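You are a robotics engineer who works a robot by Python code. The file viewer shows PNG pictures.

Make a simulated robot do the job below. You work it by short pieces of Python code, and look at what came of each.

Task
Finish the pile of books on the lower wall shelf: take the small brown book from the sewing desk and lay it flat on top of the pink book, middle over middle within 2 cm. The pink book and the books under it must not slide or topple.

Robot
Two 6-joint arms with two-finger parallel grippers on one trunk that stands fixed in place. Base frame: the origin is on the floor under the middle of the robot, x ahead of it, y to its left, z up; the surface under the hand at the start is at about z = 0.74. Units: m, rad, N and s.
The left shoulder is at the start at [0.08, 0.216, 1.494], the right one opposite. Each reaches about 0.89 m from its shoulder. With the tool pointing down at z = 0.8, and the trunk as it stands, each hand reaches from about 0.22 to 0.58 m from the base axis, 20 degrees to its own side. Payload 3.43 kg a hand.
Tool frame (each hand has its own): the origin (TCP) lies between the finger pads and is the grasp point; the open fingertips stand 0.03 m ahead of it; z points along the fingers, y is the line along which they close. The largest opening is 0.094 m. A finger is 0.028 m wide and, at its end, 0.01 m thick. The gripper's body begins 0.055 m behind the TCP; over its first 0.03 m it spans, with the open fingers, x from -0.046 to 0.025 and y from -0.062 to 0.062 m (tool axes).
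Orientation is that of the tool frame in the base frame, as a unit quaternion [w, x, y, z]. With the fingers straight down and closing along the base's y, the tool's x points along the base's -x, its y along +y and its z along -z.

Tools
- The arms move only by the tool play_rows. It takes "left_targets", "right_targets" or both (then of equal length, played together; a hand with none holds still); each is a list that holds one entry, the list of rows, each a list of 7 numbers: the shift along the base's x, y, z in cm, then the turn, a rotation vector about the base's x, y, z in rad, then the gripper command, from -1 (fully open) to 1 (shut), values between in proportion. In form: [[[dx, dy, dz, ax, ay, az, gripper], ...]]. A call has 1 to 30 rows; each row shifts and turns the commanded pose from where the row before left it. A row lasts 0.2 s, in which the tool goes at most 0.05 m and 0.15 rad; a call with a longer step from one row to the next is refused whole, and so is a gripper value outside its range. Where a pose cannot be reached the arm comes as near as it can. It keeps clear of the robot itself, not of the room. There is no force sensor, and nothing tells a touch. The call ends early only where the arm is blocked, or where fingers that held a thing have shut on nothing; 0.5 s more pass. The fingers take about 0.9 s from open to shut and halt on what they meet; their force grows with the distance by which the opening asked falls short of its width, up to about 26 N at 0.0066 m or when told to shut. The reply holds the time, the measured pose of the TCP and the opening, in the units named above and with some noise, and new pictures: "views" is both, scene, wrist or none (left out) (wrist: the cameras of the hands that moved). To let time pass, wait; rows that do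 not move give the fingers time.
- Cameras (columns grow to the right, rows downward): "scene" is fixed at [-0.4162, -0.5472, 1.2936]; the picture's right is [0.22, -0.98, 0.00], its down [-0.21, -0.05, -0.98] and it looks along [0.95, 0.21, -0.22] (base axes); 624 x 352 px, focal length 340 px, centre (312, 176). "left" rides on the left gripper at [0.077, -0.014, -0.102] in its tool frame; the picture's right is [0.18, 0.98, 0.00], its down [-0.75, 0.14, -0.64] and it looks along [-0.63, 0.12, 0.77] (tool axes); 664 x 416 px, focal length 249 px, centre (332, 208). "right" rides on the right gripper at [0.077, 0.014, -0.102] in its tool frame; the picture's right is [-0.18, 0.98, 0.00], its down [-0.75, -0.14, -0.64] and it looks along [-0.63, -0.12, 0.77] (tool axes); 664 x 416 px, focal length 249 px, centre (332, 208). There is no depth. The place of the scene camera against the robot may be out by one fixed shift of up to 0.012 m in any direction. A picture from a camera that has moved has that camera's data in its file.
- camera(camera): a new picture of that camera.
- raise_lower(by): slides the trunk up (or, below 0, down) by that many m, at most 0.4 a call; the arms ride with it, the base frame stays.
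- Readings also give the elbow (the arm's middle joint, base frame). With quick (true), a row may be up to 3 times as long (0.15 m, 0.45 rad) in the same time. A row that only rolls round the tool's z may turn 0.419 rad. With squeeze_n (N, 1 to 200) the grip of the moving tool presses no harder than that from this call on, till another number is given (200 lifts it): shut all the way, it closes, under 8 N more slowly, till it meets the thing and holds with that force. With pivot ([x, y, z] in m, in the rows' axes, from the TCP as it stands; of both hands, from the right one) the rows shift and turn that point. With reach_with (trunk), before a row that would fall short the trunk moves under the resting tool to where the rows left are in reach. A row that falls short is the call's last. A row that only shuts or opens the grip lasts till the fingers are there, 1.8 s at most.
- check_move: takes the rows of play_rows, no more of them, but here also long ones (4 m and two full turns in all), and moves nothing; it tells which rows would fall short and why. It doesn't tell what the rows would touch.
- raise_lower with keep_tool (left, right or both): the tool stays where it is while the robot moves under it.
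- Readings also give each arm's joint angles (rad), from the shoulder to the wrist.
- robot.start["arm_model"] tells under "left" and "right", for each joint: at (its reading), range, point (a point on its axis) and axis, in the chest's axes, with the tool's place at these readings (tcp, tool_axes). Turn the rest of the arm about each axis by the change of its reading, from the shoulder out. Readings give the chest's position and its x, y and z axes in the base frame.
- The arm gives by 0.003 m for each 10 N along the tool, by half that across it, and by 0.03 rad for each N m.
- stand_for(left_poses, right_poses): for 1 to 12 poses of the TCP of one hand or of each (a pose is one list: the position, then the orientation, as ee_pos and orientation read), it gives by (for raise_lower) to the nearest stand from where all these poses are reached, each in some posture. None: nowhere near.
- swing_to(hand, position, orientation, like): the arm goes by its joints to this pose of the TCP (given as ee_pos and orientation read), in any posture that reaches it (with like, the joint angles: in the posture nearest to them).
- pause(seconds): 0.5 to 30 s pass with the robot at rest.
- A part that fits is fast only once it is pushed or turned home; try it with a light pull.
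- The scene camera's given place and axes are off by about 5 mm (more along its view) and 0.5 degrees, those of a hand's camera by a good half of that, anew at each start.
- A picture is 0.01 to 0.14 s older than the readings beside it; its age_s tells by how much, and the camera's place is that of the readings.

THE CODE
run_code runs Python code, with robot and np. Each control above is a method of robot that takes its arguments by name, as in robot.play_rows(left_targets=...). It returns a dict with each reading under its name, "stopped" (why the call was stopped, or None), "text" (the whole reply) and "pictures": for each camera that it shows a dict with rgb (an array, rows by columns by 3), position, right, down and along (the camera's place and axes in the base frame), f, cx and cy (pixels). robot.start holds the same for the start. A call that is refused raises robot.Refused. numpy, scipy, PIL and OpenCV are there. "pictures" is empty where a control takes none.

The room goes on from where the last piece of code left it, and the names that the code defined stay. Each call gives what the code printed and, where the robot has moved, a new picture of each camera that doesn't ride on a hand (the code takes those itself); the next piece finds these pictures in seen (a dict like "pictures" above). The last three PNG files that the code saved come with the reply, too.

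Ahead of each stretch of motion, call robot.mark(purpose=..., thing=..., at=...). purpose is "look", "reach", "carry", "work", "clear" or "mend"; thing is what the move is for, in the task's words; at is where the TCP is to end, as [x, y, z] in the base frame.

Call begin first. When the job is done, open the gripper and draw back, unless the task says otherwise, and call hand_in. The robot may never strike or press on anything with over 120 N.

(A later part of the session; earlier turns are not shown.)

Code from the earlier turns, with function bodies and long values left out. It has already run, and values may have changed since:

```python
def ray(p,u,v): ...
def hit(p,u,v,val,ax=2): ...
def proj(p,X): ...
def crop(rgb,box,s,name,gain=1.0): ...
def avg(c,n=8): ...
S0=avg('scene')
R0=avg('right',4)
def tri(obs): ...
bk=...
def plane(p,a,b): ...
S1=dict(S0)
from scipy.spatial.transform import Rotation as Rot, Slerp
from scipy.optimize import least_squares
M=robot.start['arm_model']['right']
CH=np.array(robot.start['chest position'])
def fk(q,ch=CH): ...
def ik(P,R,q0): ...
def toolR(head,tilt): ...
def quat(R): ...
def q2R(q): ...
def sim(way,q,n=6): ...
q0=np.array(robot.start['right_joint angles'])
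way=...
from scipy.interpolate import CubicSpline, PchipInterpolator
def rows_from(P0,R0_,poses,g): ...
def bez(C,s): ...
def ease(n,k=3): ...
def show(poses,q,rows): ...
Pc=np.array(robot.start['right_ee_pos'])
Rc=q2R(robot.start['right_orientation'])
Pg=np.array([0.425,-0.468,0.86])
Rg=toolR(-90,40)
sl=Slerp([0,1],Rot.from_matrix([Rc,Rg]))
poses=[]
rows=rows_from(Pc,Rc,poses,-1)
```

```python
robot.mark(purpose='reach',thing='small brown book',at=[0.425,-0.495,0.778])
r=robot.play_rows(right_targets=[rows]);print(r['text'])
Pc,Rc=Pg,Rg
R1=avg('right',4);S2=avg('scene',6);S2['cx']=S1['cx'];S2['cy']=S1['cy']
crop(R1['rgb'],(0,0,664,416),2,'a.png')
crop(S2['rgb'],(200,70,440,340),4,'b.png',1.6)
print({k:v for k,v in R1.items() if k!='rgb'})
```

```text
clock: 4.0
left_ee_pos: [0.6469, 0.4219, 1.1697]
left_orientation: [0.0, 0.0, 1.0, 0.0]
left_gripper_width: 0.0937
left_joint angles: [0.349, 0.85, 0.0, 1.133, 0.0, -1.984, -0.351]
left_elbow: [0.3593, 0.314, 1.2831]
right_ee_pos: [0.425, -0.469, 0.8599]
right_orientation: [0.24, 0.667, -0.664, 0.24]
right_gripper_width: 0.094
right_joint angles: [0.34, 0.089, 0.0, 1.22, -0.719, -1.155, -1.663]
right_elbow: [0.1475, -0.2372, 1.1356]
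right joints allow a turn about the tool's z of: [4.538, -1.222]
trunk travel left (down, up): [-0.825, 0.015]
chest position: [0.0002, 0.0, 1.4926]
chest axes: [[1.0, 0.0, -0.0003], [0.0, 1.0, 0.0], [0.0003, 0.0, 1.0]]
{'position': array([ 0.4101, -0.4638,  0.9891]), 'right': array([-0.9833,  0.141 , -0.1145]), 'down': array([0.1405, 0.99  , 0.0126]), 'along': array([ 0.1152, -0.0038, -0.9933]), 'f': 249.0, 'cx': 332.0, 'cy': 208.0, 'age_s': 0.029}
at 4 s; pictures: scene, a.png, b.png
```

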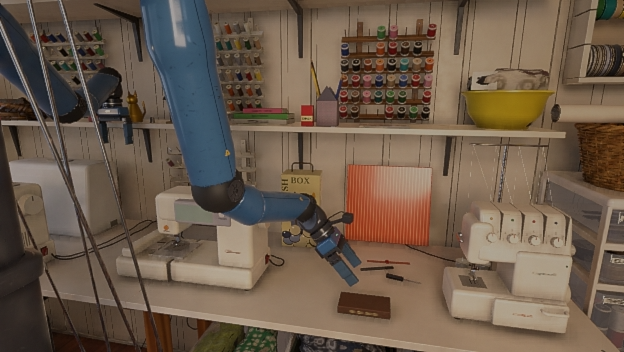

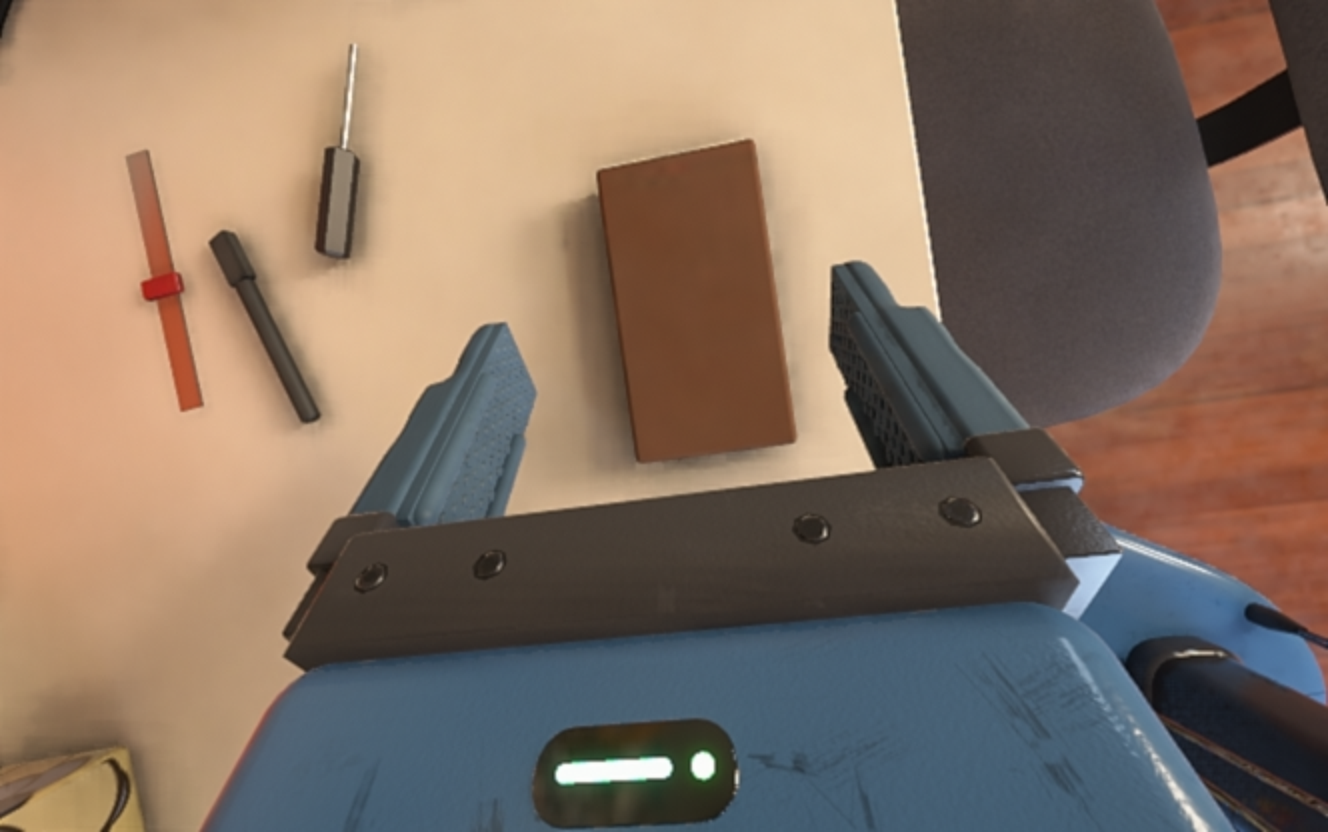

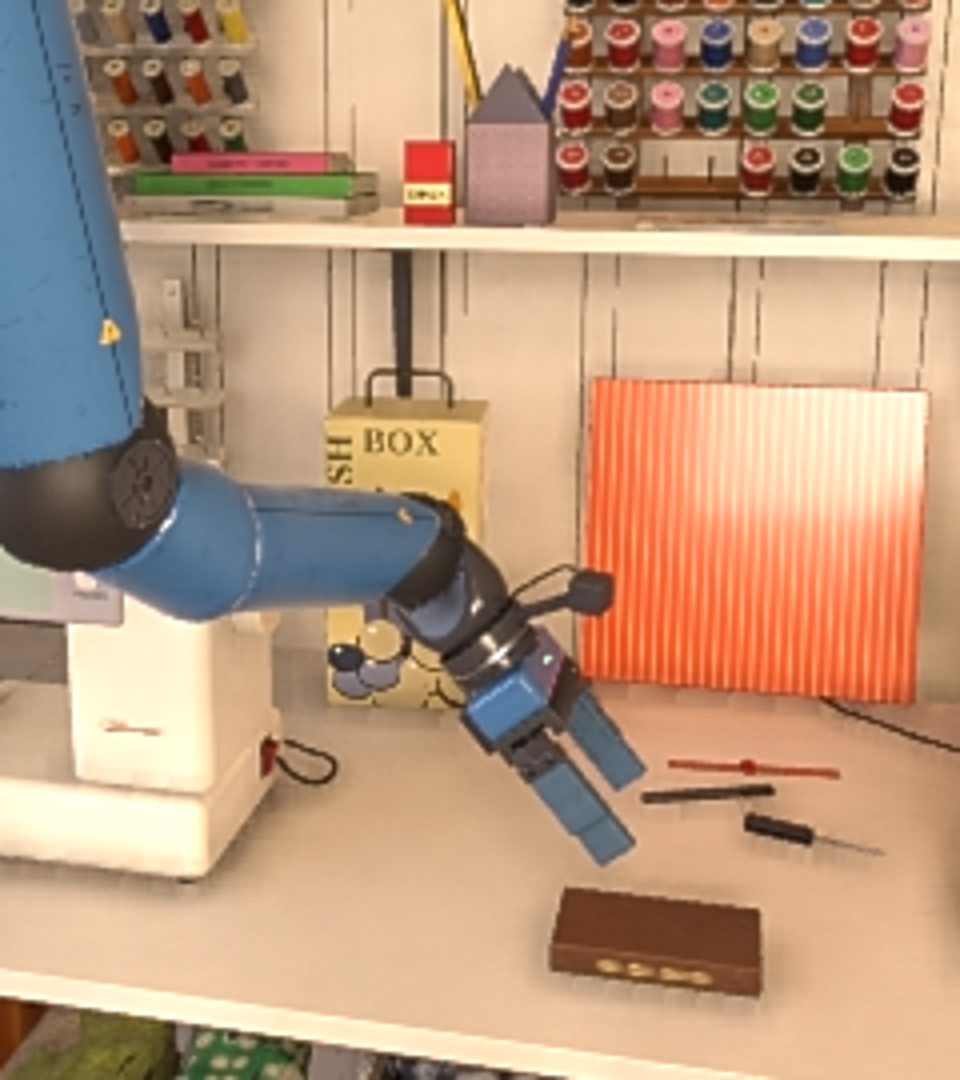

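```python
hk=dict(fr=(596.5/2,171/2),tr=(753/2,139/2),tl=(797/2,442/2),fl=(637/2,463/2))
for k in hk: print(k,tri([(S1,*bk[k]),(R1,*hk[k])]),hit(R1,*hk[k],0.765))
print('slider',tri([(R1,81,143),(R0,265.5,109.5)]),tri([(R1,81,143),(S1,387,262)]))
print('ruler end',tri([(R1,95.5,204.5),(R0,298.5,100.5)]),tri([(R1,95.5,204.5),(S1,200+668/4,70+764/4)]))
print('ruler end2',tri([(R1,68.5,76.5),(R0,232,119.5)]),tri([(R1,68.5,76.5),(S1,200+840/4,70+774/4)]))
print('tip',tri([(R1,176.8,22),(R0,181,42.5)]))
n1,c1=plane(S1,(200,70+968/4),(400,70+1066/4));n2,c2=plane(R1,(447,0),(469,155))
print('desk edge',np.linalg.solve([n1,n2,[0,1,0]],[c1,c2,-0.55]))
Pm=np.array(r['right_ee_pos']);Rm=q2R(r['right_orientation'])
for sy in(1,-1):
  for sx in (1,-1): print(sy,sx,proj(R1,Pm+Rm@[sx*0.014,sy*0.047,0.03])*2,(proj(S1,Pm+Rm@[sx*0.014,sy*0.052+0.005,0.03])-[200,70])*4)
crop(S2['rgb'],(222,98,322,134),14,'a.png',1.7)
```

```text
fr (array([ 0.4501, -0.5775,  0.7689]), [array([ 0.1, -0.1]), array([0.2, 0.4])]) [ 0.4509 -0.5799  0.765 ]
tr (array([ 0.3802, -0.578 ,  0.7688]), [array([-0., -0.]), array([0., 0.])]) [ 0.3797 -0.58    0.765 ]
tl (array([ 0.3798, -0.4447,  0.7679]), [array([0.2, 0. ]), array([0.1, 0.6])]) [ 0.3794 -0.4451  0.765 ]
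fl (array([ 0.4509, -0.4444,  0.7673]), [array([0.3, 0.1]), array([0.2, 1. ])]) [ 0.4514 -0.4452  0.765 ]
slider (array([ 0.7126, -0.5763,  0.7396]), [array([0.5, 1.6]), array([-0.9,  0.1])]) (array([ 0.6938, -0.5704,  0.7543]), [array([1.2, 0.8]), array([ 0.2, -0.2])])
ruler end (array([ 0.7091, -0.5052,  0.7361]), [array([0.6, 1.6]), array([-0.9,  0.3])]) (array([ 0.6884, -0.5031,  0.7531]), [array([1. , 0.9]), array([ 0.3, -0.1])])
ruler end2 (array([ 0.7197, -0.6549,  0.7373]), [array([0.5, 2.1]), array([-1.1,  0. ])]) (array([ 0.7024, -0.6465,  0.7518]), [array([-0.2, -0.1]), array([-0.1,  0.1])])
tip (array([ 0.5741, -0.6798,  0.7445]), [array([0. , 2.2]), array([-1.3, -0.3])])
desk edge [ 0.309  -0.55    0.7544]
1 1 [817.9221 267.9381] [638.6363 854.7389]
1 -1 [817.0881 351.8147] [603.5678 876.5404]
-1 1 [499.4854 323.9284] [649.8017 779.0441]
-1 -1 [532.2936 396.4069] [618.2555 799.2497]
at 4 s; pictures: a.png
```

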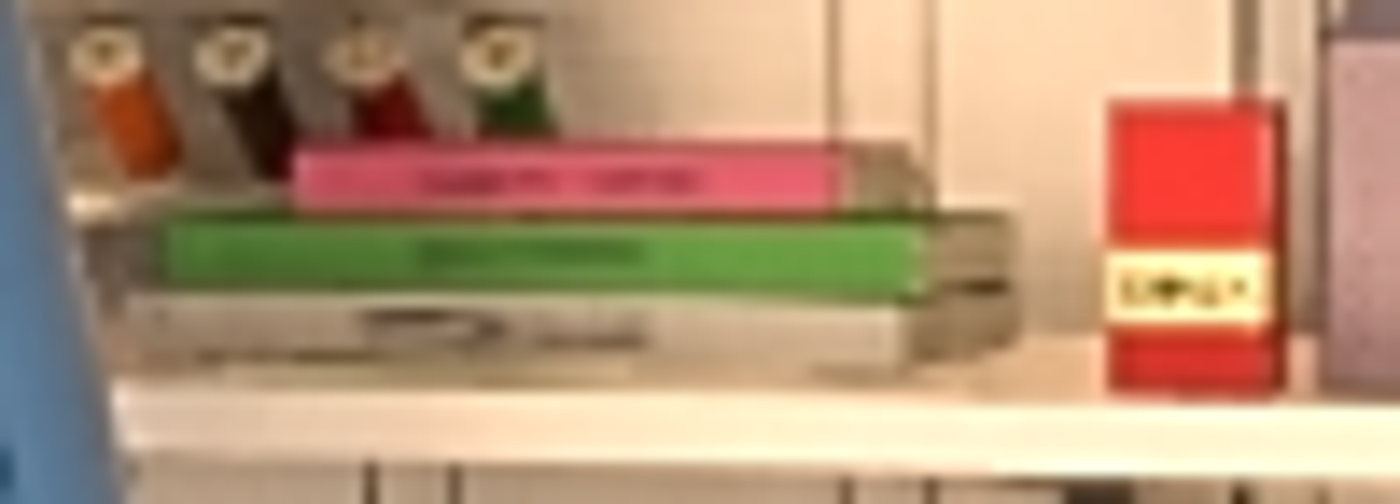

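```python
R0['P']=np.array(robot.start['right_ee_pos']);R0['R']=q2R(robot.start['right_orientation']);R1['P']=Pm;R1['R']=Rm
def adj(p,x):
    A=np.c_[p['right'],p['down'],p['along']];B=A@Rot.from_rotvec(x[3:6]).as_matrix()
    q=dict(p);q['position']=p['position']+A@x[:3];q['right'],q['down'],q['along']=B.T;return q
CAM={'S':S0,'R0':R0,'R1':R1}
sb=lambda u,v:(200+u/4,70+v/4)
PT={
'slider':[('R1',81,143),('R0',265.5,109.5),('S',*sb(748,766))],
'r1':[('R1',95.5,204.5),('R0',298.5,100.5),('S',*sb(668,764))],
'r2':[('R1',68.5,76.5),('R0',232,119.5),('S',*sb(840,774))],
'tip':[('R1',176.8,22),('R0',181,42.5),('S',*sb(885,853))],
'pen':[('R1',155.5,209),('R0',296,55.5),('S',*sb(641,798))],
'pen2':[('R1',110.5,118),('R0',248.5,90),('S',*sb(775,790))],
'hend':[('R1',166.3,128),('R0',246,48),('S',*sb(746,822))],
'orange':[('S',*sb(579,679)),('R0',358,167.5)],
'boxtop':[('S',155+1008/8,55+958/8),('R0',464+435/4,120+228/4)],
'rail':[('S',155+800/8,55+920/8),('R0',464+712/4,120+450/4)],
'red':[('S',222+1268/14,98+392/14),('R0',464+612/4,120+842/4)],
}
for k in hk: PT[k]=[('S',*bk[k]),('R1',*hk[k])]
KN=[('R1',Pm+Rm@[0.014,0.047,0.03],831/2,266/2,1.5),('R1',Pm+Rm@[-0.014,0.047,0.03],829/2,347/2,1.5),('R1',Pm+Rm@[0.014,-0.047,0.03],506/2,323/2,1.5),('R1',Pm+Rm@[-0.014,-0.047,0.03],538/2,393/2,1.5),
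('S',Pm+Rm@[0.014,0.055,0.03],*sb(636,845),.6),('S',Pm+Rm@[-0.014,0.057,0.03],*sb(601,867),.6),('S',Pm+Rm@[0.014,-0.049,0.03],*sb(647,770),.6),('S',Pm+Rm@[-0.014,-0.047,0.03],*sb(616,791),.6),
('S',[0.6453,-0.4218+0.052,1.1325],328.25,153.5,.6),('S',[0.6453,-0.4218-0.052,1.1325],361,154.75,.6),('S',[0.646,0.474,1.14],80+127/5,80+315/5,.8),('S',[0.646,0.37,1.14],80+246/5,80+322/5,.6)]
for k in KN: print(k[0],proj(CAM[k[0]],k[1])-k[2:4])
def bundle(verbose=True):
    names=list(PT)
    X0=np.concatenate([tri([(CAM[c],u,v) for c,u,v in PT[n]])[0] for n in names])
    def cams(x): return {c:adj(p,x[:6] if c=='S' else x[6:12]) for c,p in CAM.items()}
    def f(x):
        C=cams(x);res=list(x[:12]/np.array([.008,.008,.01,.009,.009,.009,.003,.003,.003,.005,.005,.005]))
        for i,n in enumerate(names):
            for c,u,v in PT[n]: res+=list((proj(C[c],x[12+3*i:15+3*i])-[u,v])/(0.5 if c=='S' else 0.8))
        for c,X,u,v,s in KN: res+=list((proj(C[c],X)-[u,v])/s)
        return np.array(res)
    s=least_squares(f,np.r_[np.zeros(12),X0],loss='soft_l1',x_scale=0.01)
    X={n:s.x[12+3*i:15+3*i] for i,n in enumerate(names)};C=cams(s.x)
    if verbose:
        print(s.x[:6],s.x[6:12],np.sqrt(np.mean(s.fun**2)))
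        for n in names: print(n,X[n],[tuple((proj(C[c],X[n])-[u,v]).round(1).tolist()) for c,u,v in PT[n]])
        print([tuple((proj(C[k[0]],k[1])-k[2:4]).round(1).tolist()) for k in KN])
    return s.x[:12],X,C
cal,X,C=bundle()
print(hit(C['S'],*bk['bl'],X['tl'][0],0),hit(C['S'],*bk['br'],X['tr'][0],0))
```

```text
R1 [-6.5389  0.9691]
R1 [-5.9559  2.4073]
R1 [-3.2573  0.4642]
R1 [-2.8532  1.7034]
S [2.0189 1.7294]
S [1.9419 2.0851]
S [2.0484 1.6356]
S [1.8639 1.7624]
S [ 1.5949 -0.7491]
S [ 1.6836 -0.9279]
S [0.2447 0.4077]
S [ 0.5927 -0.2407]
[-0.0063 -0.0018 -0.0151 -0.0016  0.0099 -0.0011] [-0.0029  0.0006  0.0013 -0.0004  0.0013 -0.0024] 0.38645521223681845
slider [ 0.7135 -0.5763  0.7404] [(-0.0, -0.0), (0.3, -0.2), (0.2, 0.0)]
r1 [ 0.7098 -0.5058  0.7369] [(0.1, -0.0), (0.1, 0.0), (0.0, -0.1)]
r2 [ 0.7216 -0.6554  0.7373] [(0.0, -0.0), (0.0, 0.0), (-0.0, -0.0)]
tip [ 0.576  -0.6797  0.7452] [(-0.3, 0.0), (0.3, -0.4), (0.2, 0.1)]
pen [ 0.6322 -0.4893  0.7418] [(0.1, 0.5), (-0.2, 0.0), (0.7, -0.1)]
pen2 [ 0.6722 -0.5973  0.7405] [(0.1, -0.1), (-0.3, 0.2), (-0.3, 0.0)]
hend [ 0.605  -0.5731  0.7439] [(0.0, 0.0), (-0.3, 0.2), (-0.2, 0.0)]
orange [ 0.8881 -0.4053  0.7344] [(0.0, -0.0), (0.1, -0.0)]
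boxtop [ 0.7681 -0.1709  1.0251] [(-0.0, -0.0), (-0.0, -0.0)]
rail [ 0.9051 -0.0139  1.008 ] [(0.1, 0.2), (0.1, 0.1)]
red [ 0.7009 -0.3065  1.2138] [(0.1, 0.2), (0.0, 0.0)]
fr [ 0.4549 -0.582   0.7591] [(0.1, -0.0), (0.0, 0.1)]
tr [ 0.3821 -0.582   0.7598] [(-0.0, 0.0), (-0.0, -0.0)]
tl [ 0.3815 -0.4446  0.7595] [(-0.2, -0.0), (-0.0, -0.2)]
fl [ 0.4552 -0.4444  0.7581] [(-0.1, -0.0), (-0.0, -0.1)]
[(-0.7, -0.7), (-0.9, 1.3), (0.6, -1.3), (0.6, 0.5), (0.0, -0.1), (0.1, 0.1), (-0.1, 0.2), (-0.2, 0.3), (-0.1, -0.4), (-0.5, -0.5), (-0.2, 0.3), (0.2, -0.3)]
[ 0.3815 -0.4443  0.74  ] [ 0.3821 -0.5826  0.7395]
at 4 s; pictures: none, as the robot has not moved
```

```python
def snap(name,r,n=4):
    p=avg('right',n);p['P']=np.array(r['right_ee_pos']);p['R']=q2R(r['right_orientation']);CAM[name]=p;return adj(p,cal[6:])
def brief(r): print({k:r[k] for k in r if k.startswith('right') or k in('stopped','clock','chest position')})
Pg=np.array([0.4184,-0.503,0.775])
poses=[(bez([Pc,[Pg[0],-0.485,0.825],[Pg[0],-0.498,0.80],Pg],s),Rg) for s in ease(6,2)]
rows=rows_from(Pc,Rc,poses,-1)
t=robot.check_move(right_targets=[rows])['text'];print(t)
if 'every row' in t:
    robot.mark(purpose='reach',thing='small brown book',at=Pg.tolist())
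    r=robot.play_rows(right_targets=[rows]);brief(r);Pc=Pg
    R2=snap('R2',r);S3=avg('scene',4)
    crop(R2['rgb'],(0,0,664,416),2,'a.png');crop(S3['rgb'],(310,250,410,330),10,'b.png',1.6)
    for k in hk: print(k,proj(R2,X[k])*2)
```

```text
every row is in reach
{'stopped': None, 'clock': 5.6, 'right_ee_pos': [0.4191, -0.5038, 0.7743], 'right_orientation': [-0.241, -0.665, 0.665, -0.239], 'right_gripper_width': 0.094, 'right_joint angles': [0.435, 0.328, 0.0, 0.555, -0.939, -0.801, -1.354], 'right_elbow': [0.2161, -0.2789, 1.1637], "right joints allow a turn about the tool's z of": [4.363, -1.571], 'chest position': [0.0005, -0.0002, 1.4926]}
fr [518.725  147.5582]
tr [769.8504  92.6165]
tl [842.3912 589.6462]
fl [583.6525 613.2642]
at 6 s; pictures: scene, a.png, b.png
```

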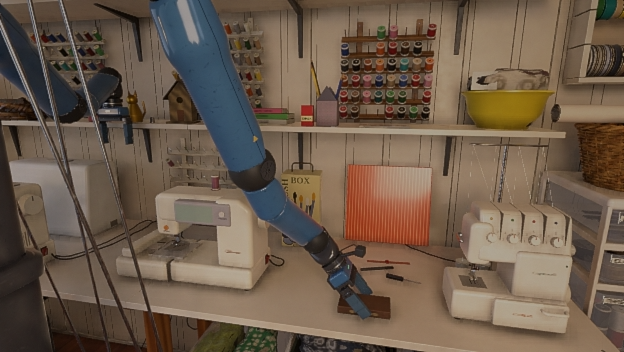

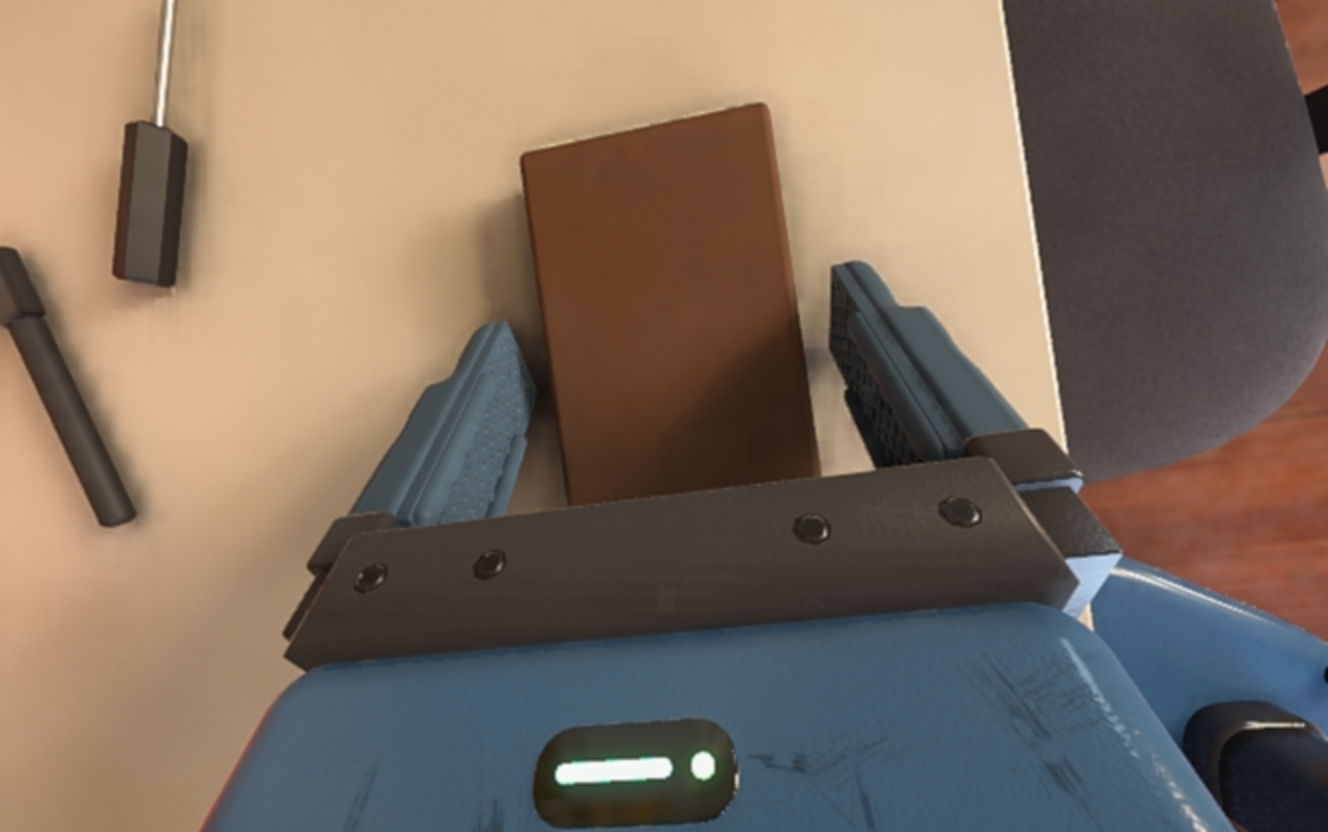

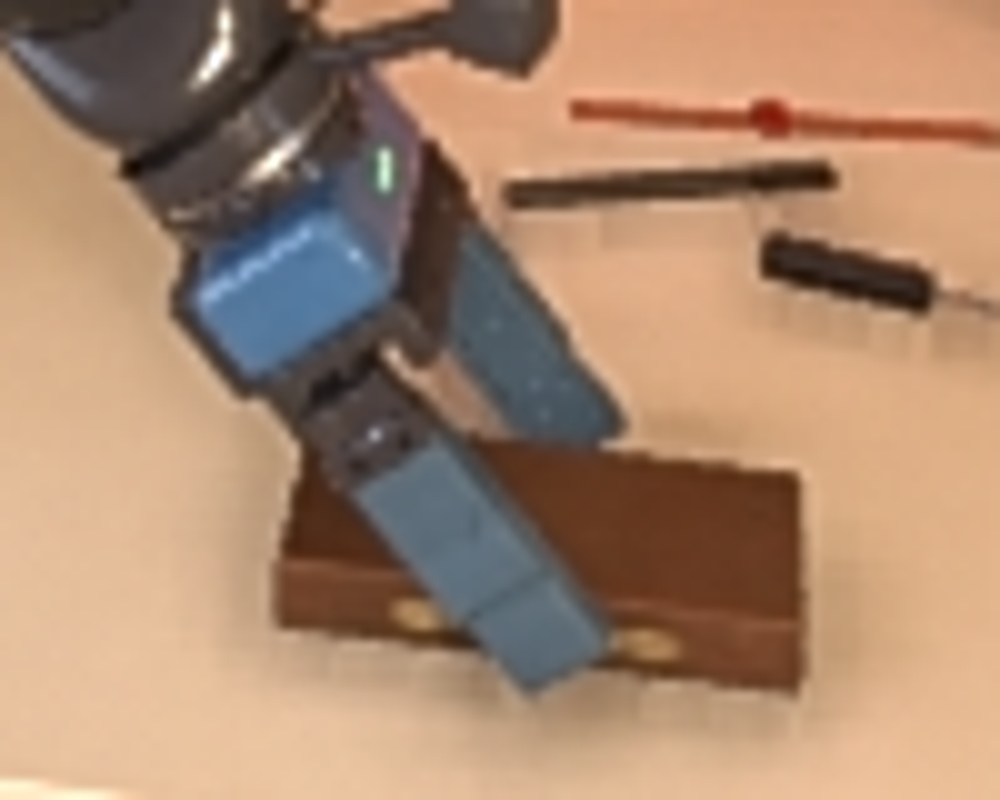

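```python
r=robot.play_rows(right_targets=[[[0,0,0,0,0,0,1]]]);brief(r)
R3=snap('R3',r)
crop(R3['rgb'],(0,0,664,416),2,'a.png')
PT['fr'].append(('R2',260,77));PT['tr'].append(('R2',384.2,50.3));PT['pen'].append(('R2',59,261));PT['hend'].append(('R2',73,141.5))
cal,X,C=bundle()
print(hit(C['S'],*bk['bl'],X['tl'][0],0),hit(C['S'],*bk['br'],X['tr'][0],0))
```

```text
{'stopped': None, 'clock': 6.9, 'right_ee_pos': [0.4202, -0.5051, 0.7749], 'right_orientation': [-0.241, -0.665, 0.665, -0.239], 'right_gripper_width': 0.0743, 'right_joint angles': [0.433, 0.333, 0.0, 0.548, -0.941, -0.801, -1.351], 'right_elbow': [0.2206, -0.2814, 1.1645], "right joints allow a turn about the tool's z of": [4.363, -1.571], 'chest position': [0.0, 0.0001, 1.4926]}
[-0.0089 -0.0013 -0.0169 -0.0009  0.0121 -0.001 ] [-0.003  -0.0005  0.0005 -0.0063  0.0005  0.0003] 0.49138263614525285
slider [ 0.7154 -0.5772  0.7394] [(-0.0, 0.0), (0.3, -0.2), (0.2, -0.0)]
r1 [ 0.7119 -0.5063  0.7362] [(0.1, -0.1), (0.2, 0.1), (0.1, -0.2)]
r2 [ 0.7232 -0.6565  0.7361] [(-0.1, 0.0), (0.0, -0.1), (0.1, 0.0)]
tip [ 0.5768 -0.6805  0.744 ] [(-0.5, 0.2), (0.1, -0.6), (0.2, 0.2)]
pen [ 0.6338 -0.4886  0.7412] [(0.2, 1.3), (0.2, -0.1), (0.4, -0.2), (-0.1, -0.4)]
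pen2 [ 0.6738 -0.5982  0.7395] [(0.1, 0.0), (-0.3, 0.2), (-0.2, 0.0)]
hend [ 0.6066 -0.5734  0.742 ] [(0.3, 0.6), (-0.1, 0.2), (-0.2, 0.2), (-0.2, -0.4)]
orange [ 0.8919 -0.4058  0.733 ] [(0.1, -0.0), (0.1, -0.0)]
boxtop [ 0.7695 -0.1705  1.0253] [(-0.1, -0.1), (-0.1, -0.0)]
rail [ 0.9079 -0.0129  1.0086] [(0.0, 0.1), (0.0, 0.0)]
red [ 0.7002 -0.3066  1.2145] [(0.1, 0.2), (0.0, 0.0)]
fr [ 0.4553 -0.5817  0.7577] [(-0.1, 0.1), (0.0, 1.0), (-0.1, -0.5)]
tr [ 0.3823 -0.5814  0.7583] [(-0.2, 0.2), (-0.3, 1.1), (0.1, -0.6)]
tl [ 0.3816 -0.4441  0.7588] [(-0.2, -0.0), (-0.0, -0.2)]
fl [ 0.4558 -0.444   0.7572] [(-0.1, -0.0), (-0.0, -0.1)]
[(-0.9, -0.2), (-1.0, 1.4), (1.2, -0.5), (1.2, 0.8), (0.2, -0.3), (0.3, -0.1), (-0.1, 0.1), (-0.1, 0.2), (-0.1, -0.3), (-0.5, -0.4), (-0.3, 0.4), (0.2, -0.1)]
[ 0.3816 -0.4438  0.7392] [ 0.3823 -0.5824  0.7385]
at 7 s; pictures: scene, a.png
```

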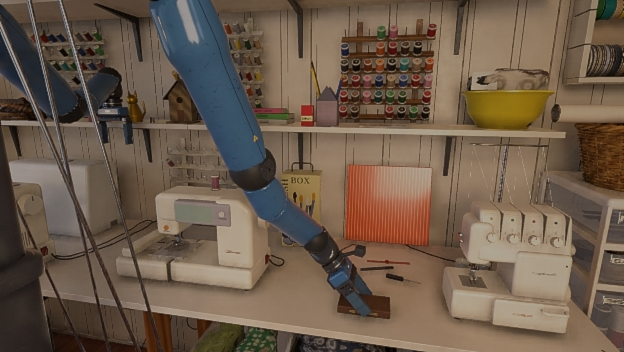

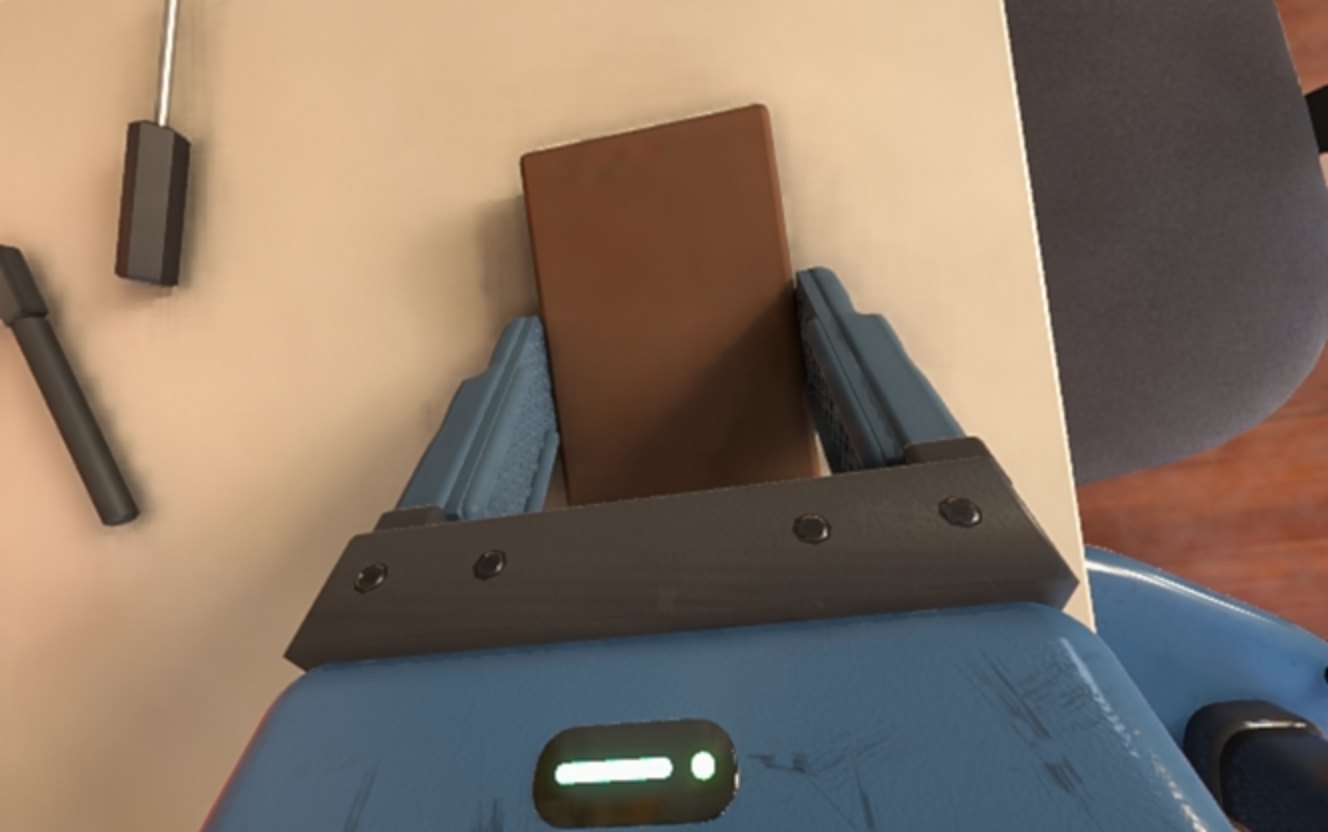

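```python
Sc=C['S']
Pgr=np.array([0.4195,-0.5043,0.7746])
bookT=np.array([Rg.T@(np.array([0.4195+a*0.037,-0.5130+b*0.069,z])-Pgr) for z in(0.7575,0.7375) for a,b in((1,-1),(-1,-1),(-1,1),(1,1))])
bookC=bookT.mean(0);print(bookC)
handT=np.array([[a,b,c] for a in(-.046,.03) for b in(-.07,.07) for c in(-.055,-.1)]+[[0.1,0.014,-0.11]])
print('pencil',hit(Sc,311,62,0.72,0),hit(Sc,311,62,0.70,0),'cup',hit(Sc,317,101,0.695,0),hit(Sc,338,101,0.695,0),'red',hit(Sc,301,105,0.70,0))
OB={'shelf':([.685,-1.2,1.19],[.93,1,1.214]),'cup':([.68,-.45,1.2],[.78,-.325,1.44]),'red':([.695,-.31,1.2],[.73,-.26,1.29]),'sew':([.45,-.17,.7],[.68,.3,1.05]),'pile':([.72,-.23,1.2],[.9,.02,1.272])}
def clear(P,R):
    pts=np.r_[bookT,handT]@R.T+P
    return {k:round(float(np.min(np.linalg.norm(np.maximum(np.maximum(np.array(a)-pts,pts-np.array(b)),0),axis=1))),3) for k,(a,b) in OB.items()}
Pv=np.array([0.67,-0.185,1.39]);Rv=toolR(-35,42)
def camat(P,R):
    p=dict(R3);A=R@R3['R'].T;p['position']=P+A@(R3['position']-R3['P'])
    for k in('right','down','along'):p[k]=A@R3[k]
    return p
for xf in (0.74,0.78):
    a=hit(Sc,243,108.5,xf,0);b=hit(Sc,282,108.8,xf,0);print(a,b,[ (proj(camat(Pv,Rv),c)*2).round() for c in(a,b,a+[.1,0,0],b+[.1,0,0])])
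poses=[]
cp=[Pc,Pc+[0,0,0.15],[0.56,-0.45,1.12],[0.52,-0.25,1.39],Pv]
ss=np.linspace(0,1,200);L=np.r_[0,np.cumsum(np.linalg.norm(np.diff([bez(cp,s) for s in ss],axis=0),axis=1))]
hd=PchipInterpolator([0,.06,.65,1],[-90,-90,-42,-35]);tl=PchipInterpolator([0,.4,.78,1],[40,40,52,42])
for e in ease(21,4):
    poses.append((bez(cp,np.interp(e*L[-1],L,ss)),toolR(hd(e),tl(e))))
rows=rows_from(Pc,Rc,poses,1)
show(poses,np.array(r['right_joint angles']),rows)
for p in poses[6:]:print(clear(*p))
print(robot.check_move(right_targets=[rows])['text'])
```

```text
[-0.0108  0.      0.0264]
pencil [ 0.72   -0.2959  1.4237] [ 0.7    -0.3002  1.4215] cup [ 0.695  -0.3219  1.2977] [ 0.695  -0.3917  1.2979] red [ 0.7    -0.2662  1.2843]
[ 0.74   -0.0407  1.2701] [ 0.74   -0.1875  1.2703] [array([407., 499.]), array([607., 306.]), array([295., 363.]), array([482., 172.])]
[ 0.78   -0.0236  1.2692] [ 0.78   -0.1754  1.2693] [array([341., 464.]), array([539., 268.]), array([233., 333.]), array([420., 139.])]
[ 0.419 -0.503  0.786] [ 0.43  0.27  0.    0.7  -0.88 -0.86 -1.44] 0.0 wr [ 0.42 -0.37  0.94] el [ 0.2  -0.27  1.15] 1.1 0.0
[ 0.421 -0.502  0.807] [ 0.43  0.21  0.    0.88 -0.81 -0.93 -1.54] 0.0 wr [ 0.42 -0.37  0.96] el [ 0.18 -0.26  1.15] 2.2 0.0
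[ 0.426 -0.499  0.839] [ 0.41  0.15  0.    1.06 -0.75 -1.04 -1.65] 0.0 wr [ 0.43 -0.37  1.  ] el [ 0.16 -0.25  1.14] 3.2 0.003
[ 0.436 -0.493  0.881] [ 0.39  0.11  0.    1.26 -0.7  -1.14 -1.78] 0.0 wr [ 0.43 -0.36  1.04] el [ 0.15 -0.24  1.14] 4.3 0.033
[ 0.448 -0.484  0.921] [ 0.37  0.08  0.    1.43 -0.66 -1.23 -1.9 ] 0.0 wr [ 0.43 -0.35  1.08] el [ 0.14 -0.24  1.13] 4.3 0.062
[ 0.46  -0.473  0.961] [ 0.35  0.06  0.    1.58 -0.62 -1.3  -2.03] 0.0 wr [ 0.44 -0.34  1.12] el [ 0.14 -0.24  1.13] 4.3 0.085
[ 0.472 -0.46   1.   ] [ 0.32  0.05  0.    1.71 -0.57 -1.36 -2.17] 0.0 wr [ 0.44 -0.33  1.16] el [ 0.13 -0.23  1.13] 4.3 0.1
[ 0.484 -0.445  1.039] [ 0.3   0.05  0.    1.83 -0.53 -1.42 -2.3 ] 0.0 wr [ 0.43 -0.32  1.2 ] el [ 0.13 -0.23  1.13] 4.3 0.109
[ 0.496 -0.428  1.077] [ 0.27  0.07  0.    1.94 -0.48 -1.49 -2.43] 0.0 wr [ 0.43 -0.31  1.23] el [ 0.14 -0.23  1.13] 4.3 0.111
[ 0.507 -0.41   1.114] [ 0.24  0.09  0.    2.03 -0.45 -1.54 -2.54] 0.0 wr [ 0.43 -0.3   1.27] el [ 0.15 -0.23  1.14] 4.3 0.108
[ 0.518 -0.391  1.151] [ 0.19  0.12  0.    2.11 -0.44 -1.59 -2.62] 0.0 wr [ 0.43 -0.28  1.3 ] el [ 0.16 -0.23  1.14] 4.3 0.101
[ 0.528 -0.37   1.188] [ 0.14  0.15  0.    2.17 -0.45 -1.63 -2.69] 0.0 wr [ 0.43 -0.27  1.33] el [ 0.17 -0.23  1.14] 4.3 0.088
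[ 0.539 -0.347  1.223] [ 0.08  0.2   0.    2.22 -0.48 -1.68 -2.72] 0.0 wr [ 0.43 -0.24  1.36] el [ 0.19 -0.22  1.15] 4.3 0.068
[ 0.55  -0.324  1.257] [ 0.02  0.27  0.    2.24 -0.52 -1.73 -2.75] 0.0 wr [ 0.43 -0.22  1.39] el [ 0.21 -0.22  1.15] 4.3 0.049
[ 0.563 -0.299  1.291] [-0.05  0.35  0.    2.24 -0.57 -1.79 -2.78] 0.0 wr [ 0.44 -0.2   1.42] el [ 0.24 -0.21  1.17] 4.3 0.036
[ 0.577 -0.273  1.322] [-0.11  0.46  0.    2.21 -0.61 -1.86 -2.8 ] 0.0 wr [ 0.45 -0.17  1.45] el [ 0.27 -0.19  1.18] 4.3 0.025
[ 0.595 -0.246  1.351] [-0.16  0.57  0.    2.14 -0.63 -1.94 -2.82] 0.0 wr [ 0.47 -0.15  1.48] el [ 0.3  -0.18  1.21] 4.3 0.034
[ 0.619 -0.219  1.374] [-0.2   0.69  0.    2.03 -0.63 -1.99 -2.81] 0.0 wr [ 0.5  -0.13  1.51] el [ 0.33 -0.16  1.24] 4.3 0.05
[ 0.642 -0.2    1.386] [-0.22  0.78  0.    1.9  -0.62 -2.01 -2.77] 0.0 wr [ 0.52 -0.12  1.53] el [ 0.35 -0.15  1.26] 3.2 0.046
[ 0.66 -0.19  1.39] [-0.22  0.84  0.    1.81 -0.59 -2.01 -2.74] 0.0 wr [ 0.55 -0.11  1.54] el [ 0.37 -0.15  1.28] 2.2 0.034
[ 0.67  -0.185  1.39 ] [-0.22  0.86  0.    1.76 -0.58 -2.   -2.72] 0.0 wr [ 0.56 -0.11  1.54] el [ 0.37 -0.15  1.29] 1.1 0.018
{'shelf': 0.183, 'cup': 0.184, 'red': 0.217, 'sew': 0.175, 'pile': 0.277}
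{'shelf': 0.162, 'cup': 0.161, 'red': 0.188, 'sew': 0.16, 'pile': 0.249}
{'shelf': 0.144, 'cup': 0.143, 'red': 0.167, 'sew': 0.156, 'pile': 0.225}
{'shelf': 0.129, 'cup': 0.126, 'red': 0.149, 'sew': 0.161, 'pile': 0.209}
{'shelf': 0.102, 'cup': 0.103, 'red': 0.136, 'sew': 0.164, 'pile': 0.19}
{'shelf': 0.076, 'cup': 0.073, 'red': 0.125, 'sew': 0.164, 'pile': 0.173}
{'shelf': 0.06, 'cup': 0.055, 'red': 0.096, 'sew': 0.171, 'pile': 0.158}
{'shelf': 0.052, 'cup': 0.042, 'red': 0.07, 'sew': 0.184, 'pile': 0.145}
{'shelf': 0.066, 'cup': 0.029, 'red': 0.046, 'sew': 0.204, 'pile': 0.116}
{'shelf': 0.09, 'cup': 0.033, 'red': 0.031, 'sew': 0.227, 'pile': 0.09}
{'shelf': 0.114, 'cup': 0.04, 'red': 0.04, 'sew': 0.254, 'pile': 0.076}
{'shelf': 0.134, 'cup': 0.032, 'red': 0.062, 'sew': 0.279, 'pile': 0.077}
{'shelf': 0.142, 'cup': 0.048, 'red': 0.066, 'sew': 0.294, 'pile': 0.084}
{'shelf': 0.143, 'cup': 0.059, 'red': 0.067, 'sew': 0.299, 'pile': 0.085}
{'shelf': 0.142, 'cup': 0.064, 'red': 0.066, 'sew': 0.301, 'pile': 0.084}
every row is in reach
at 7 s; pictures: scene
```

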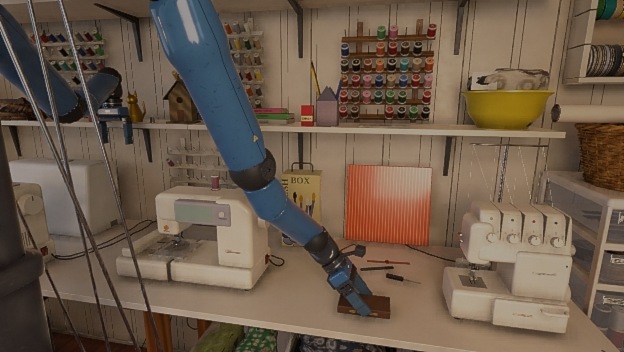

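```python
OB['pencil']=([.70,-.33,1.33],[.78,-.29,1.44])
Pv=np.array([0.665,-0.17,1.39]);Rv=toolR(-42,46)
for xf in (0.74,0.78):
    a=hit(Sc,243,108.5,xf,0);b=hit(Sc,282,108.8,xf,0);print([ (proj(camat(Pv,Rv),c)*2).round() for c in(a,b,a+[.1,0,0],b+[.1,0,0])])
poses=[]
cp=[Pc,Pc+[0,0,0.15],[0.51,-0.42,1.12],[0.49,-0.21,1.39],Pv]
L=np.r_[0,np.cumsum(np.linalg.norm(np.diff([bez(cp,s) for s in ss],axis=0),axis=1))]
hd=PchipInterpolator([0,.06,.7,1],[-90,-90,-44,-42]);tl=PchipInterpolator([0,.35,.8,1],[40,40,57,46])
for e in ease(21,4):
    poses.append((bez(cp,np.interp(e*L[-1],L,ss)),toolR(hd(e),tl(e))))
rows=rows_from(Pc,Rc,poses,1)
show(poses,np.array(r['right_joint angles']),rows)
for p in poses[9:]:print(clear(*p))
print(robot.check_move(right_targets=[rows])['text'])
```

```text
[array([428., 523.]), array([610., 307.]), array([307., 401.]), array([477., 198.])]
[array([359., 496.]), array([541., 280.]), array([245., 379.]), array([415., 175.])]
[ 0.419 -0.503  0.786] [ 0.43  0.27  0.    0.7  -0.88 -0.86 -1.44] 0.0 wr [ 0.42 -0.37  0.94] el [ 0.2  -0.27  1.15] 1.1 0.0
[ 0.42  -0.502  0.808] [ 0.43  0.2   0.    0.88 -0.81 -0.94 -1.55] 0.0 wr [ 0.42 -0.37  0.96] el [ 0.18 -0.26  1.15] 2.2 0.0
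[ 0.423 -0.497  0.84 ] [ 0.41  0.14  0.    1.08 -0.75 -1.04 -1.66] 0.0 wr [ 0.42 -0.37  1.  ] el [ 0.16 -0.25  1.14] 3.3 0.003
[ 0.43  -0.489  0.883] [ 0.39  0.09  0.    1.3  -0.7  -1.16 -1.78] 0.0 wr [ 0.43 -0.36  1.04] el [ 0.14 -0.24  1.14] 4.4 0.029
[ 0.438 -0.477  0.924] [ 0.36  0.05  0.    1.48 -0.66 -1.25 -1.89] 0.0 wr [ 0.43 -0.35  1.08] el [ 0.13 -0.23  1.13] 4.4 0.055
[ 0.447 -0.462  0.964] [ 0.33  0.02  0.    1.63 -0.62 -1.33 -2.01] 0.0 wr [ 0.43 -0.33  1.12] el [ 0.12 -0.23  1.13] 4.4 0.076
[ 0.455 -0.446  1.004] [ 0.29  0.01  0.    1.78 -0.59 -1.41 -2.13] 0.0 wr [ 0.42 -0.32  1.16] el [ 0.12 -0.23  1.13] 4.4 0.09
[ 0.464 -0.427  1.043] [ 0.25  0.    0.    1.9  -0.56 -1.48 -2.25] 0.0 wr [ 0.42 -0.3   1.2 ] el [ 0.12 -0.23  1.13] 4.4 0.099
[ 0.473 -0.408  1.081] [ 0.21  0.01  0.    2.01 -0.54 -1.54 -2.35] 0.0 wr [ 0.41 -0.29  1.24] el [ 0.12 -0.22  1.13] 4.4 0.103
[ 0.482 -0.387  1.119] [ 0.16  0.02  0.    2.11 -0.55 -1.58 -2.44] 0.0 wr [ 0.41 -0.27  1.27] el [ 0.12 -0.22  1.13] 4.4 0.105
[ 0.492 -0.365  1.155] [ 0.1   0.04  0.    2.19 -0.56 -1.62 -2.52] 0.0 wr [ 0.4  -0.25  1.3 ] el [ 0.13 -0.22  1.13] 4.4 0.102
[ 0.501 -0.342  1.191] [ 0.03  0.07  0.    2.25 -0.59 -1.65 -2.58] 0.0 wr [ 0.4  -0.23  1.33] el [ 0.14 -0.22  1.13] 4.4 0.093
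[ 0.512 -0.318  1.227] [-0.04  0.13  0.    2.3  -0.63 -1.69 -2.63] 0.0 wr [ 0.4  -0.2   1.35] el [ 0.16 -0.21  1.14] 4.4 0.077
[ 0.524 -0.294  1.261] [-0.12  0.2   0.    2.31 -0.69 -1.73 -2.66] 0.0 wr [ 0.4  -0.18  1.38] el [ 0.19 -0.2   1.15] 4.4 0.054
[ 0.538 -0.269  1.294] [-0.19  0.3   0.    2.29 -0.77 -1.79 -2.69] 0.0 wr [ 0.41 -0.15  1.41] el [ 0.22 -0.19  1.16] 4.4 0.033
[ 0.555 -0.243  1.325] [-0.25  0.41  0.    2.24 -0.82 -1.84 -2.71] 0.0 wr [ 0.43 -0.13  1.44] el [ 0.25 -0.17  1.17] 4.4 0.014
[ 0.577 -0.218  1.353] [-0.29  0.53  0.    2.15 -0.85 -1.9  -2.73] 0.0 wr [ 0.45 -0.1   1.47] el [ 0.29 -0.15  1.2 ] 4.4 0.025
[ 0.607 -0.194  1.376] [-0.31  0.67  0.    2.02 -0.83 -1.95 -2.72] 0.0 wr [ 0.49 -0.09  1.5 ] el [ 0.32 -0.14  1.23] 4.4 0.055
[ 0.634 -0.18   1.386] [-0.31  0.77  0.    1.88 -0.79 -1.97 -2.68] 0.0 wr [ 0.52 -0.08  1.52] el [ 0.34 -0.13  1.26] 3.3 0.054
[ 0.654 -0.173  1.39 ] [-0.3   0.82  0.    1.78 -0.76 -1.98 -2.65] 0.0 wr [ 0.54 -0.07  1.53] el [ 0.36 -0.13  1.27] 2.2 0.039
[ 0.665 -0.17   1.39 ] [-0.29  0.85  0.    1.73 -0.73 -1.97 -2.63] 0.0 wr [ 0.56 -0.07  1.53] el [ 0.36 -0.13  1.28] 1.1 0.02
{'shelf': 0.152, 'cup': 0.148, 'red': 0.165, 'sew': 0.142, 'pile': 0.216, 'pencil': 0.217}
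{'shelf': 0.124, 'cup': 0.124, 'red': 0.159, 'sew': 0.142, 'pile': 0.199, 'pencil': 0.2}
{'shelf': 0.104, 'cup': 0.099, 'red': 0.133, 'sew': 0.143, 'pile': 0.187, 'pencil': 0.179}
{'shelf': 0.088, 'cup': 0.083, 'red': 0.107, 'sew': 0.154, 'pile': 0.173, 'pencil': 0.15}
{'shelf': 0.08, 'cup': 0.069, 'red': 0.086, 'sew': 0.172, 'pile': 0.145, 'pencil': 0.114}
{'shelf': 0.089, 'cup': 0.06, 'red': 0.07, 'sew': 0.195, 'pile': 0.118, 'pencil': 0.084}
{'shelf': 0.107, 'cup': 0.063, 'red': 0.057, 'sew': 0.222, 'pile': 0.097, 'pencil': 0.062}
{'shelf': 0.126, 'cup': 0.069, 'red': 0.058, 'sew': 0.251, 'pile': 0.088, 'pencil': 0.055}
{'shelf': 0.142, 'cup': 0.059, 'red': 0.076, 'sew': 0.276, 'pile': 0.088, 'pencil': 0.057}
{'shelf': 0.142, 'cup': 0.063, 'red': 0.077, 'sew': 0.29, 'pile': 0.091, 'pencil': 0.04}
{'shelf': 0.139, 'cup': 0.07, 'red': 0.073, 'sew': 0.295, 'pile': 0.09, 'pencil': 0.036}
{'shelf': 0.138, 'cup': 0.073, 'red': 0.072, 'sew': 0.297, 'pile': 0.089, 'pencil': 0.038}
every row is in reach
at 7 s; pictures: scene
```

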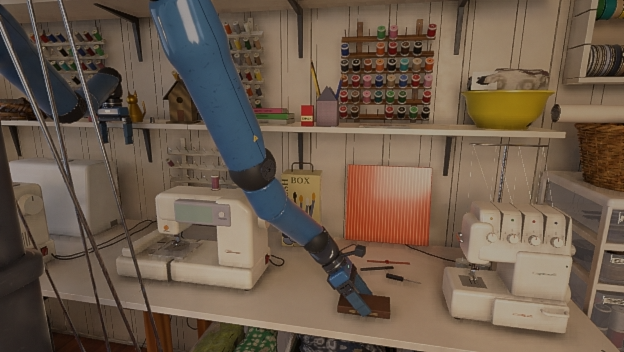

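```python
robot.mark(purpose='carry',thing='small brown book',at=[0.80,-0.10,1.308])
r=robot.play_rows(right_targets=[rows]);brief(r);Pc,Rc=Pv,Rv
R4=snap('R4',r);S4=avg('scene',8)
crop(R4['rgb'],(0,0,664,416),2,'a.png');crop(S4['rgb'],(170,10,350,140),6,'b.png',1.6)
```

```text
{'stopped': 'stopped in row 7 (right hand): the held thing left the tool; the commanded pose is now the measured one', 'clock': 8.6, 'right_ee_pos': [0.449, -0.4619, 0.9659], 'right_orientation': [0.221, 0.717, -0.608, 0.259], 'right_gripper_width': 0.0337, 'right_joint angles': [0.325, 0.026, 0.0, 1.634, -0.621, -1.339, -2.014], 'right_elbow': [0.1258, -0.2302, 1.1342], "right joints allow a turn about the tool's z of": [4.887, -0.873], 'chest position': [0.0002, 0.0001, 1.4926]}
at 9 s; pictures: scene, a.png, b.png
```

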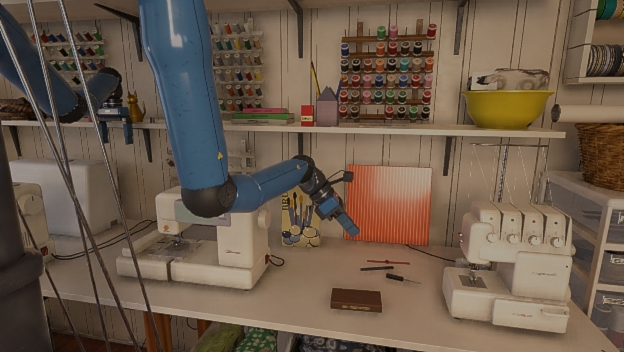

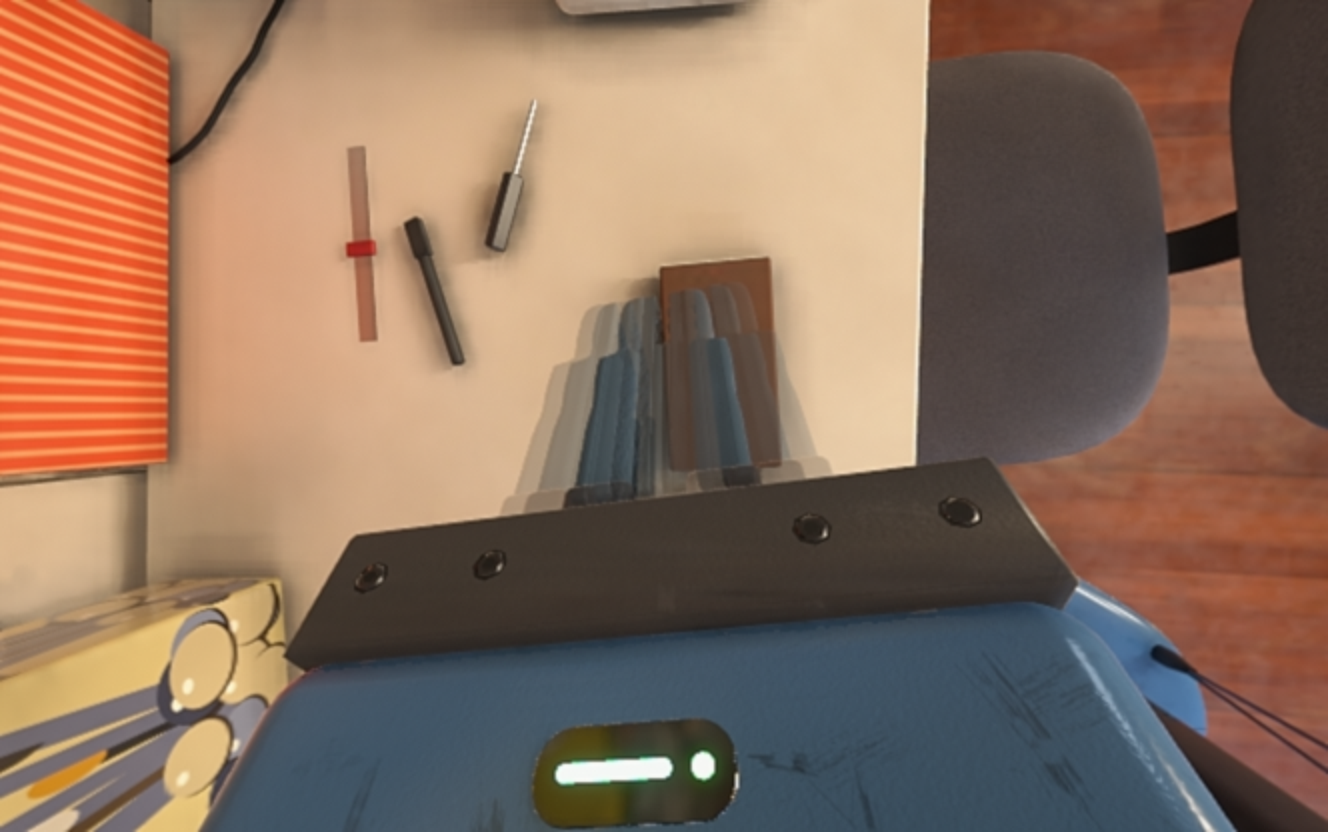

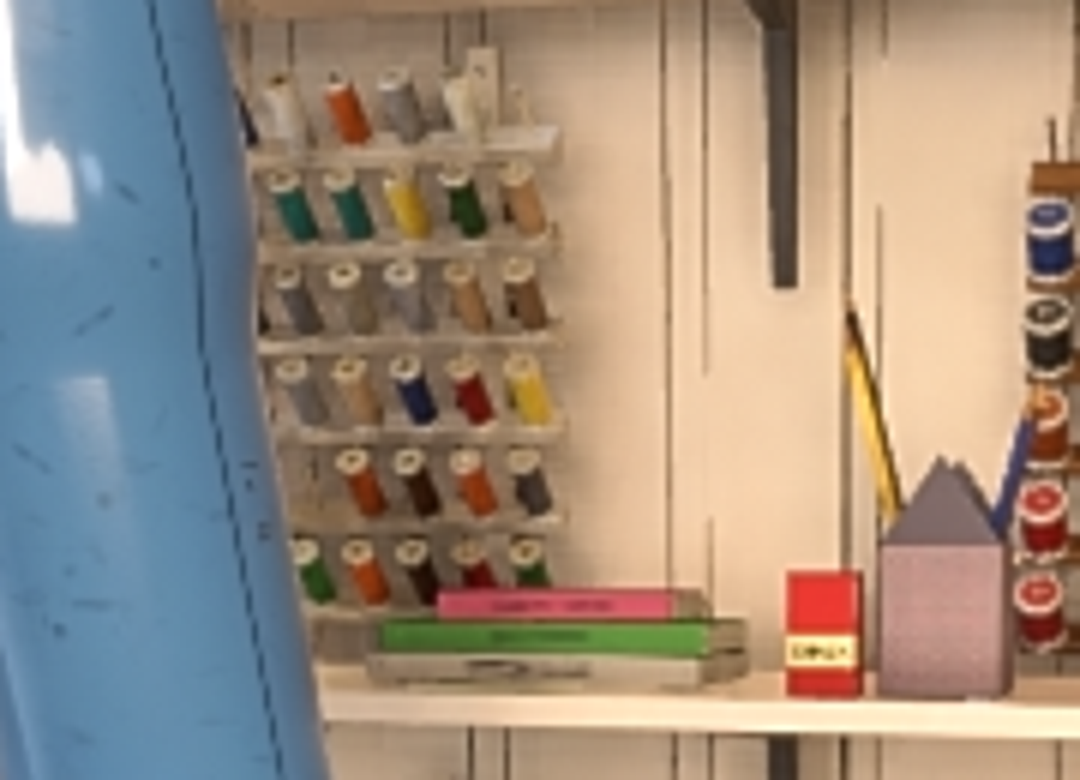

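```python
R4=snap('R4',r)
crop(R4['rgb'],(230,100,450,270),6,'a.png');crop(S4['rgb'],(320,275,410,330),12,'b.png',1.6)
for k in('slider','r1','r2','tip','pen','pen2','hend','orange'):print(k,(proj(R4,X[k])*2).round())
```

```text
slider [358. 245.]
r1 [365. 338.]
r2 [353. 143.]
tip [532.  95.]
pen [456. 361.]
pen2 [409. 216.]
hend [492. 246.]
orange [166. 459.]
at 9 s; pictures: a.png, b.png
```

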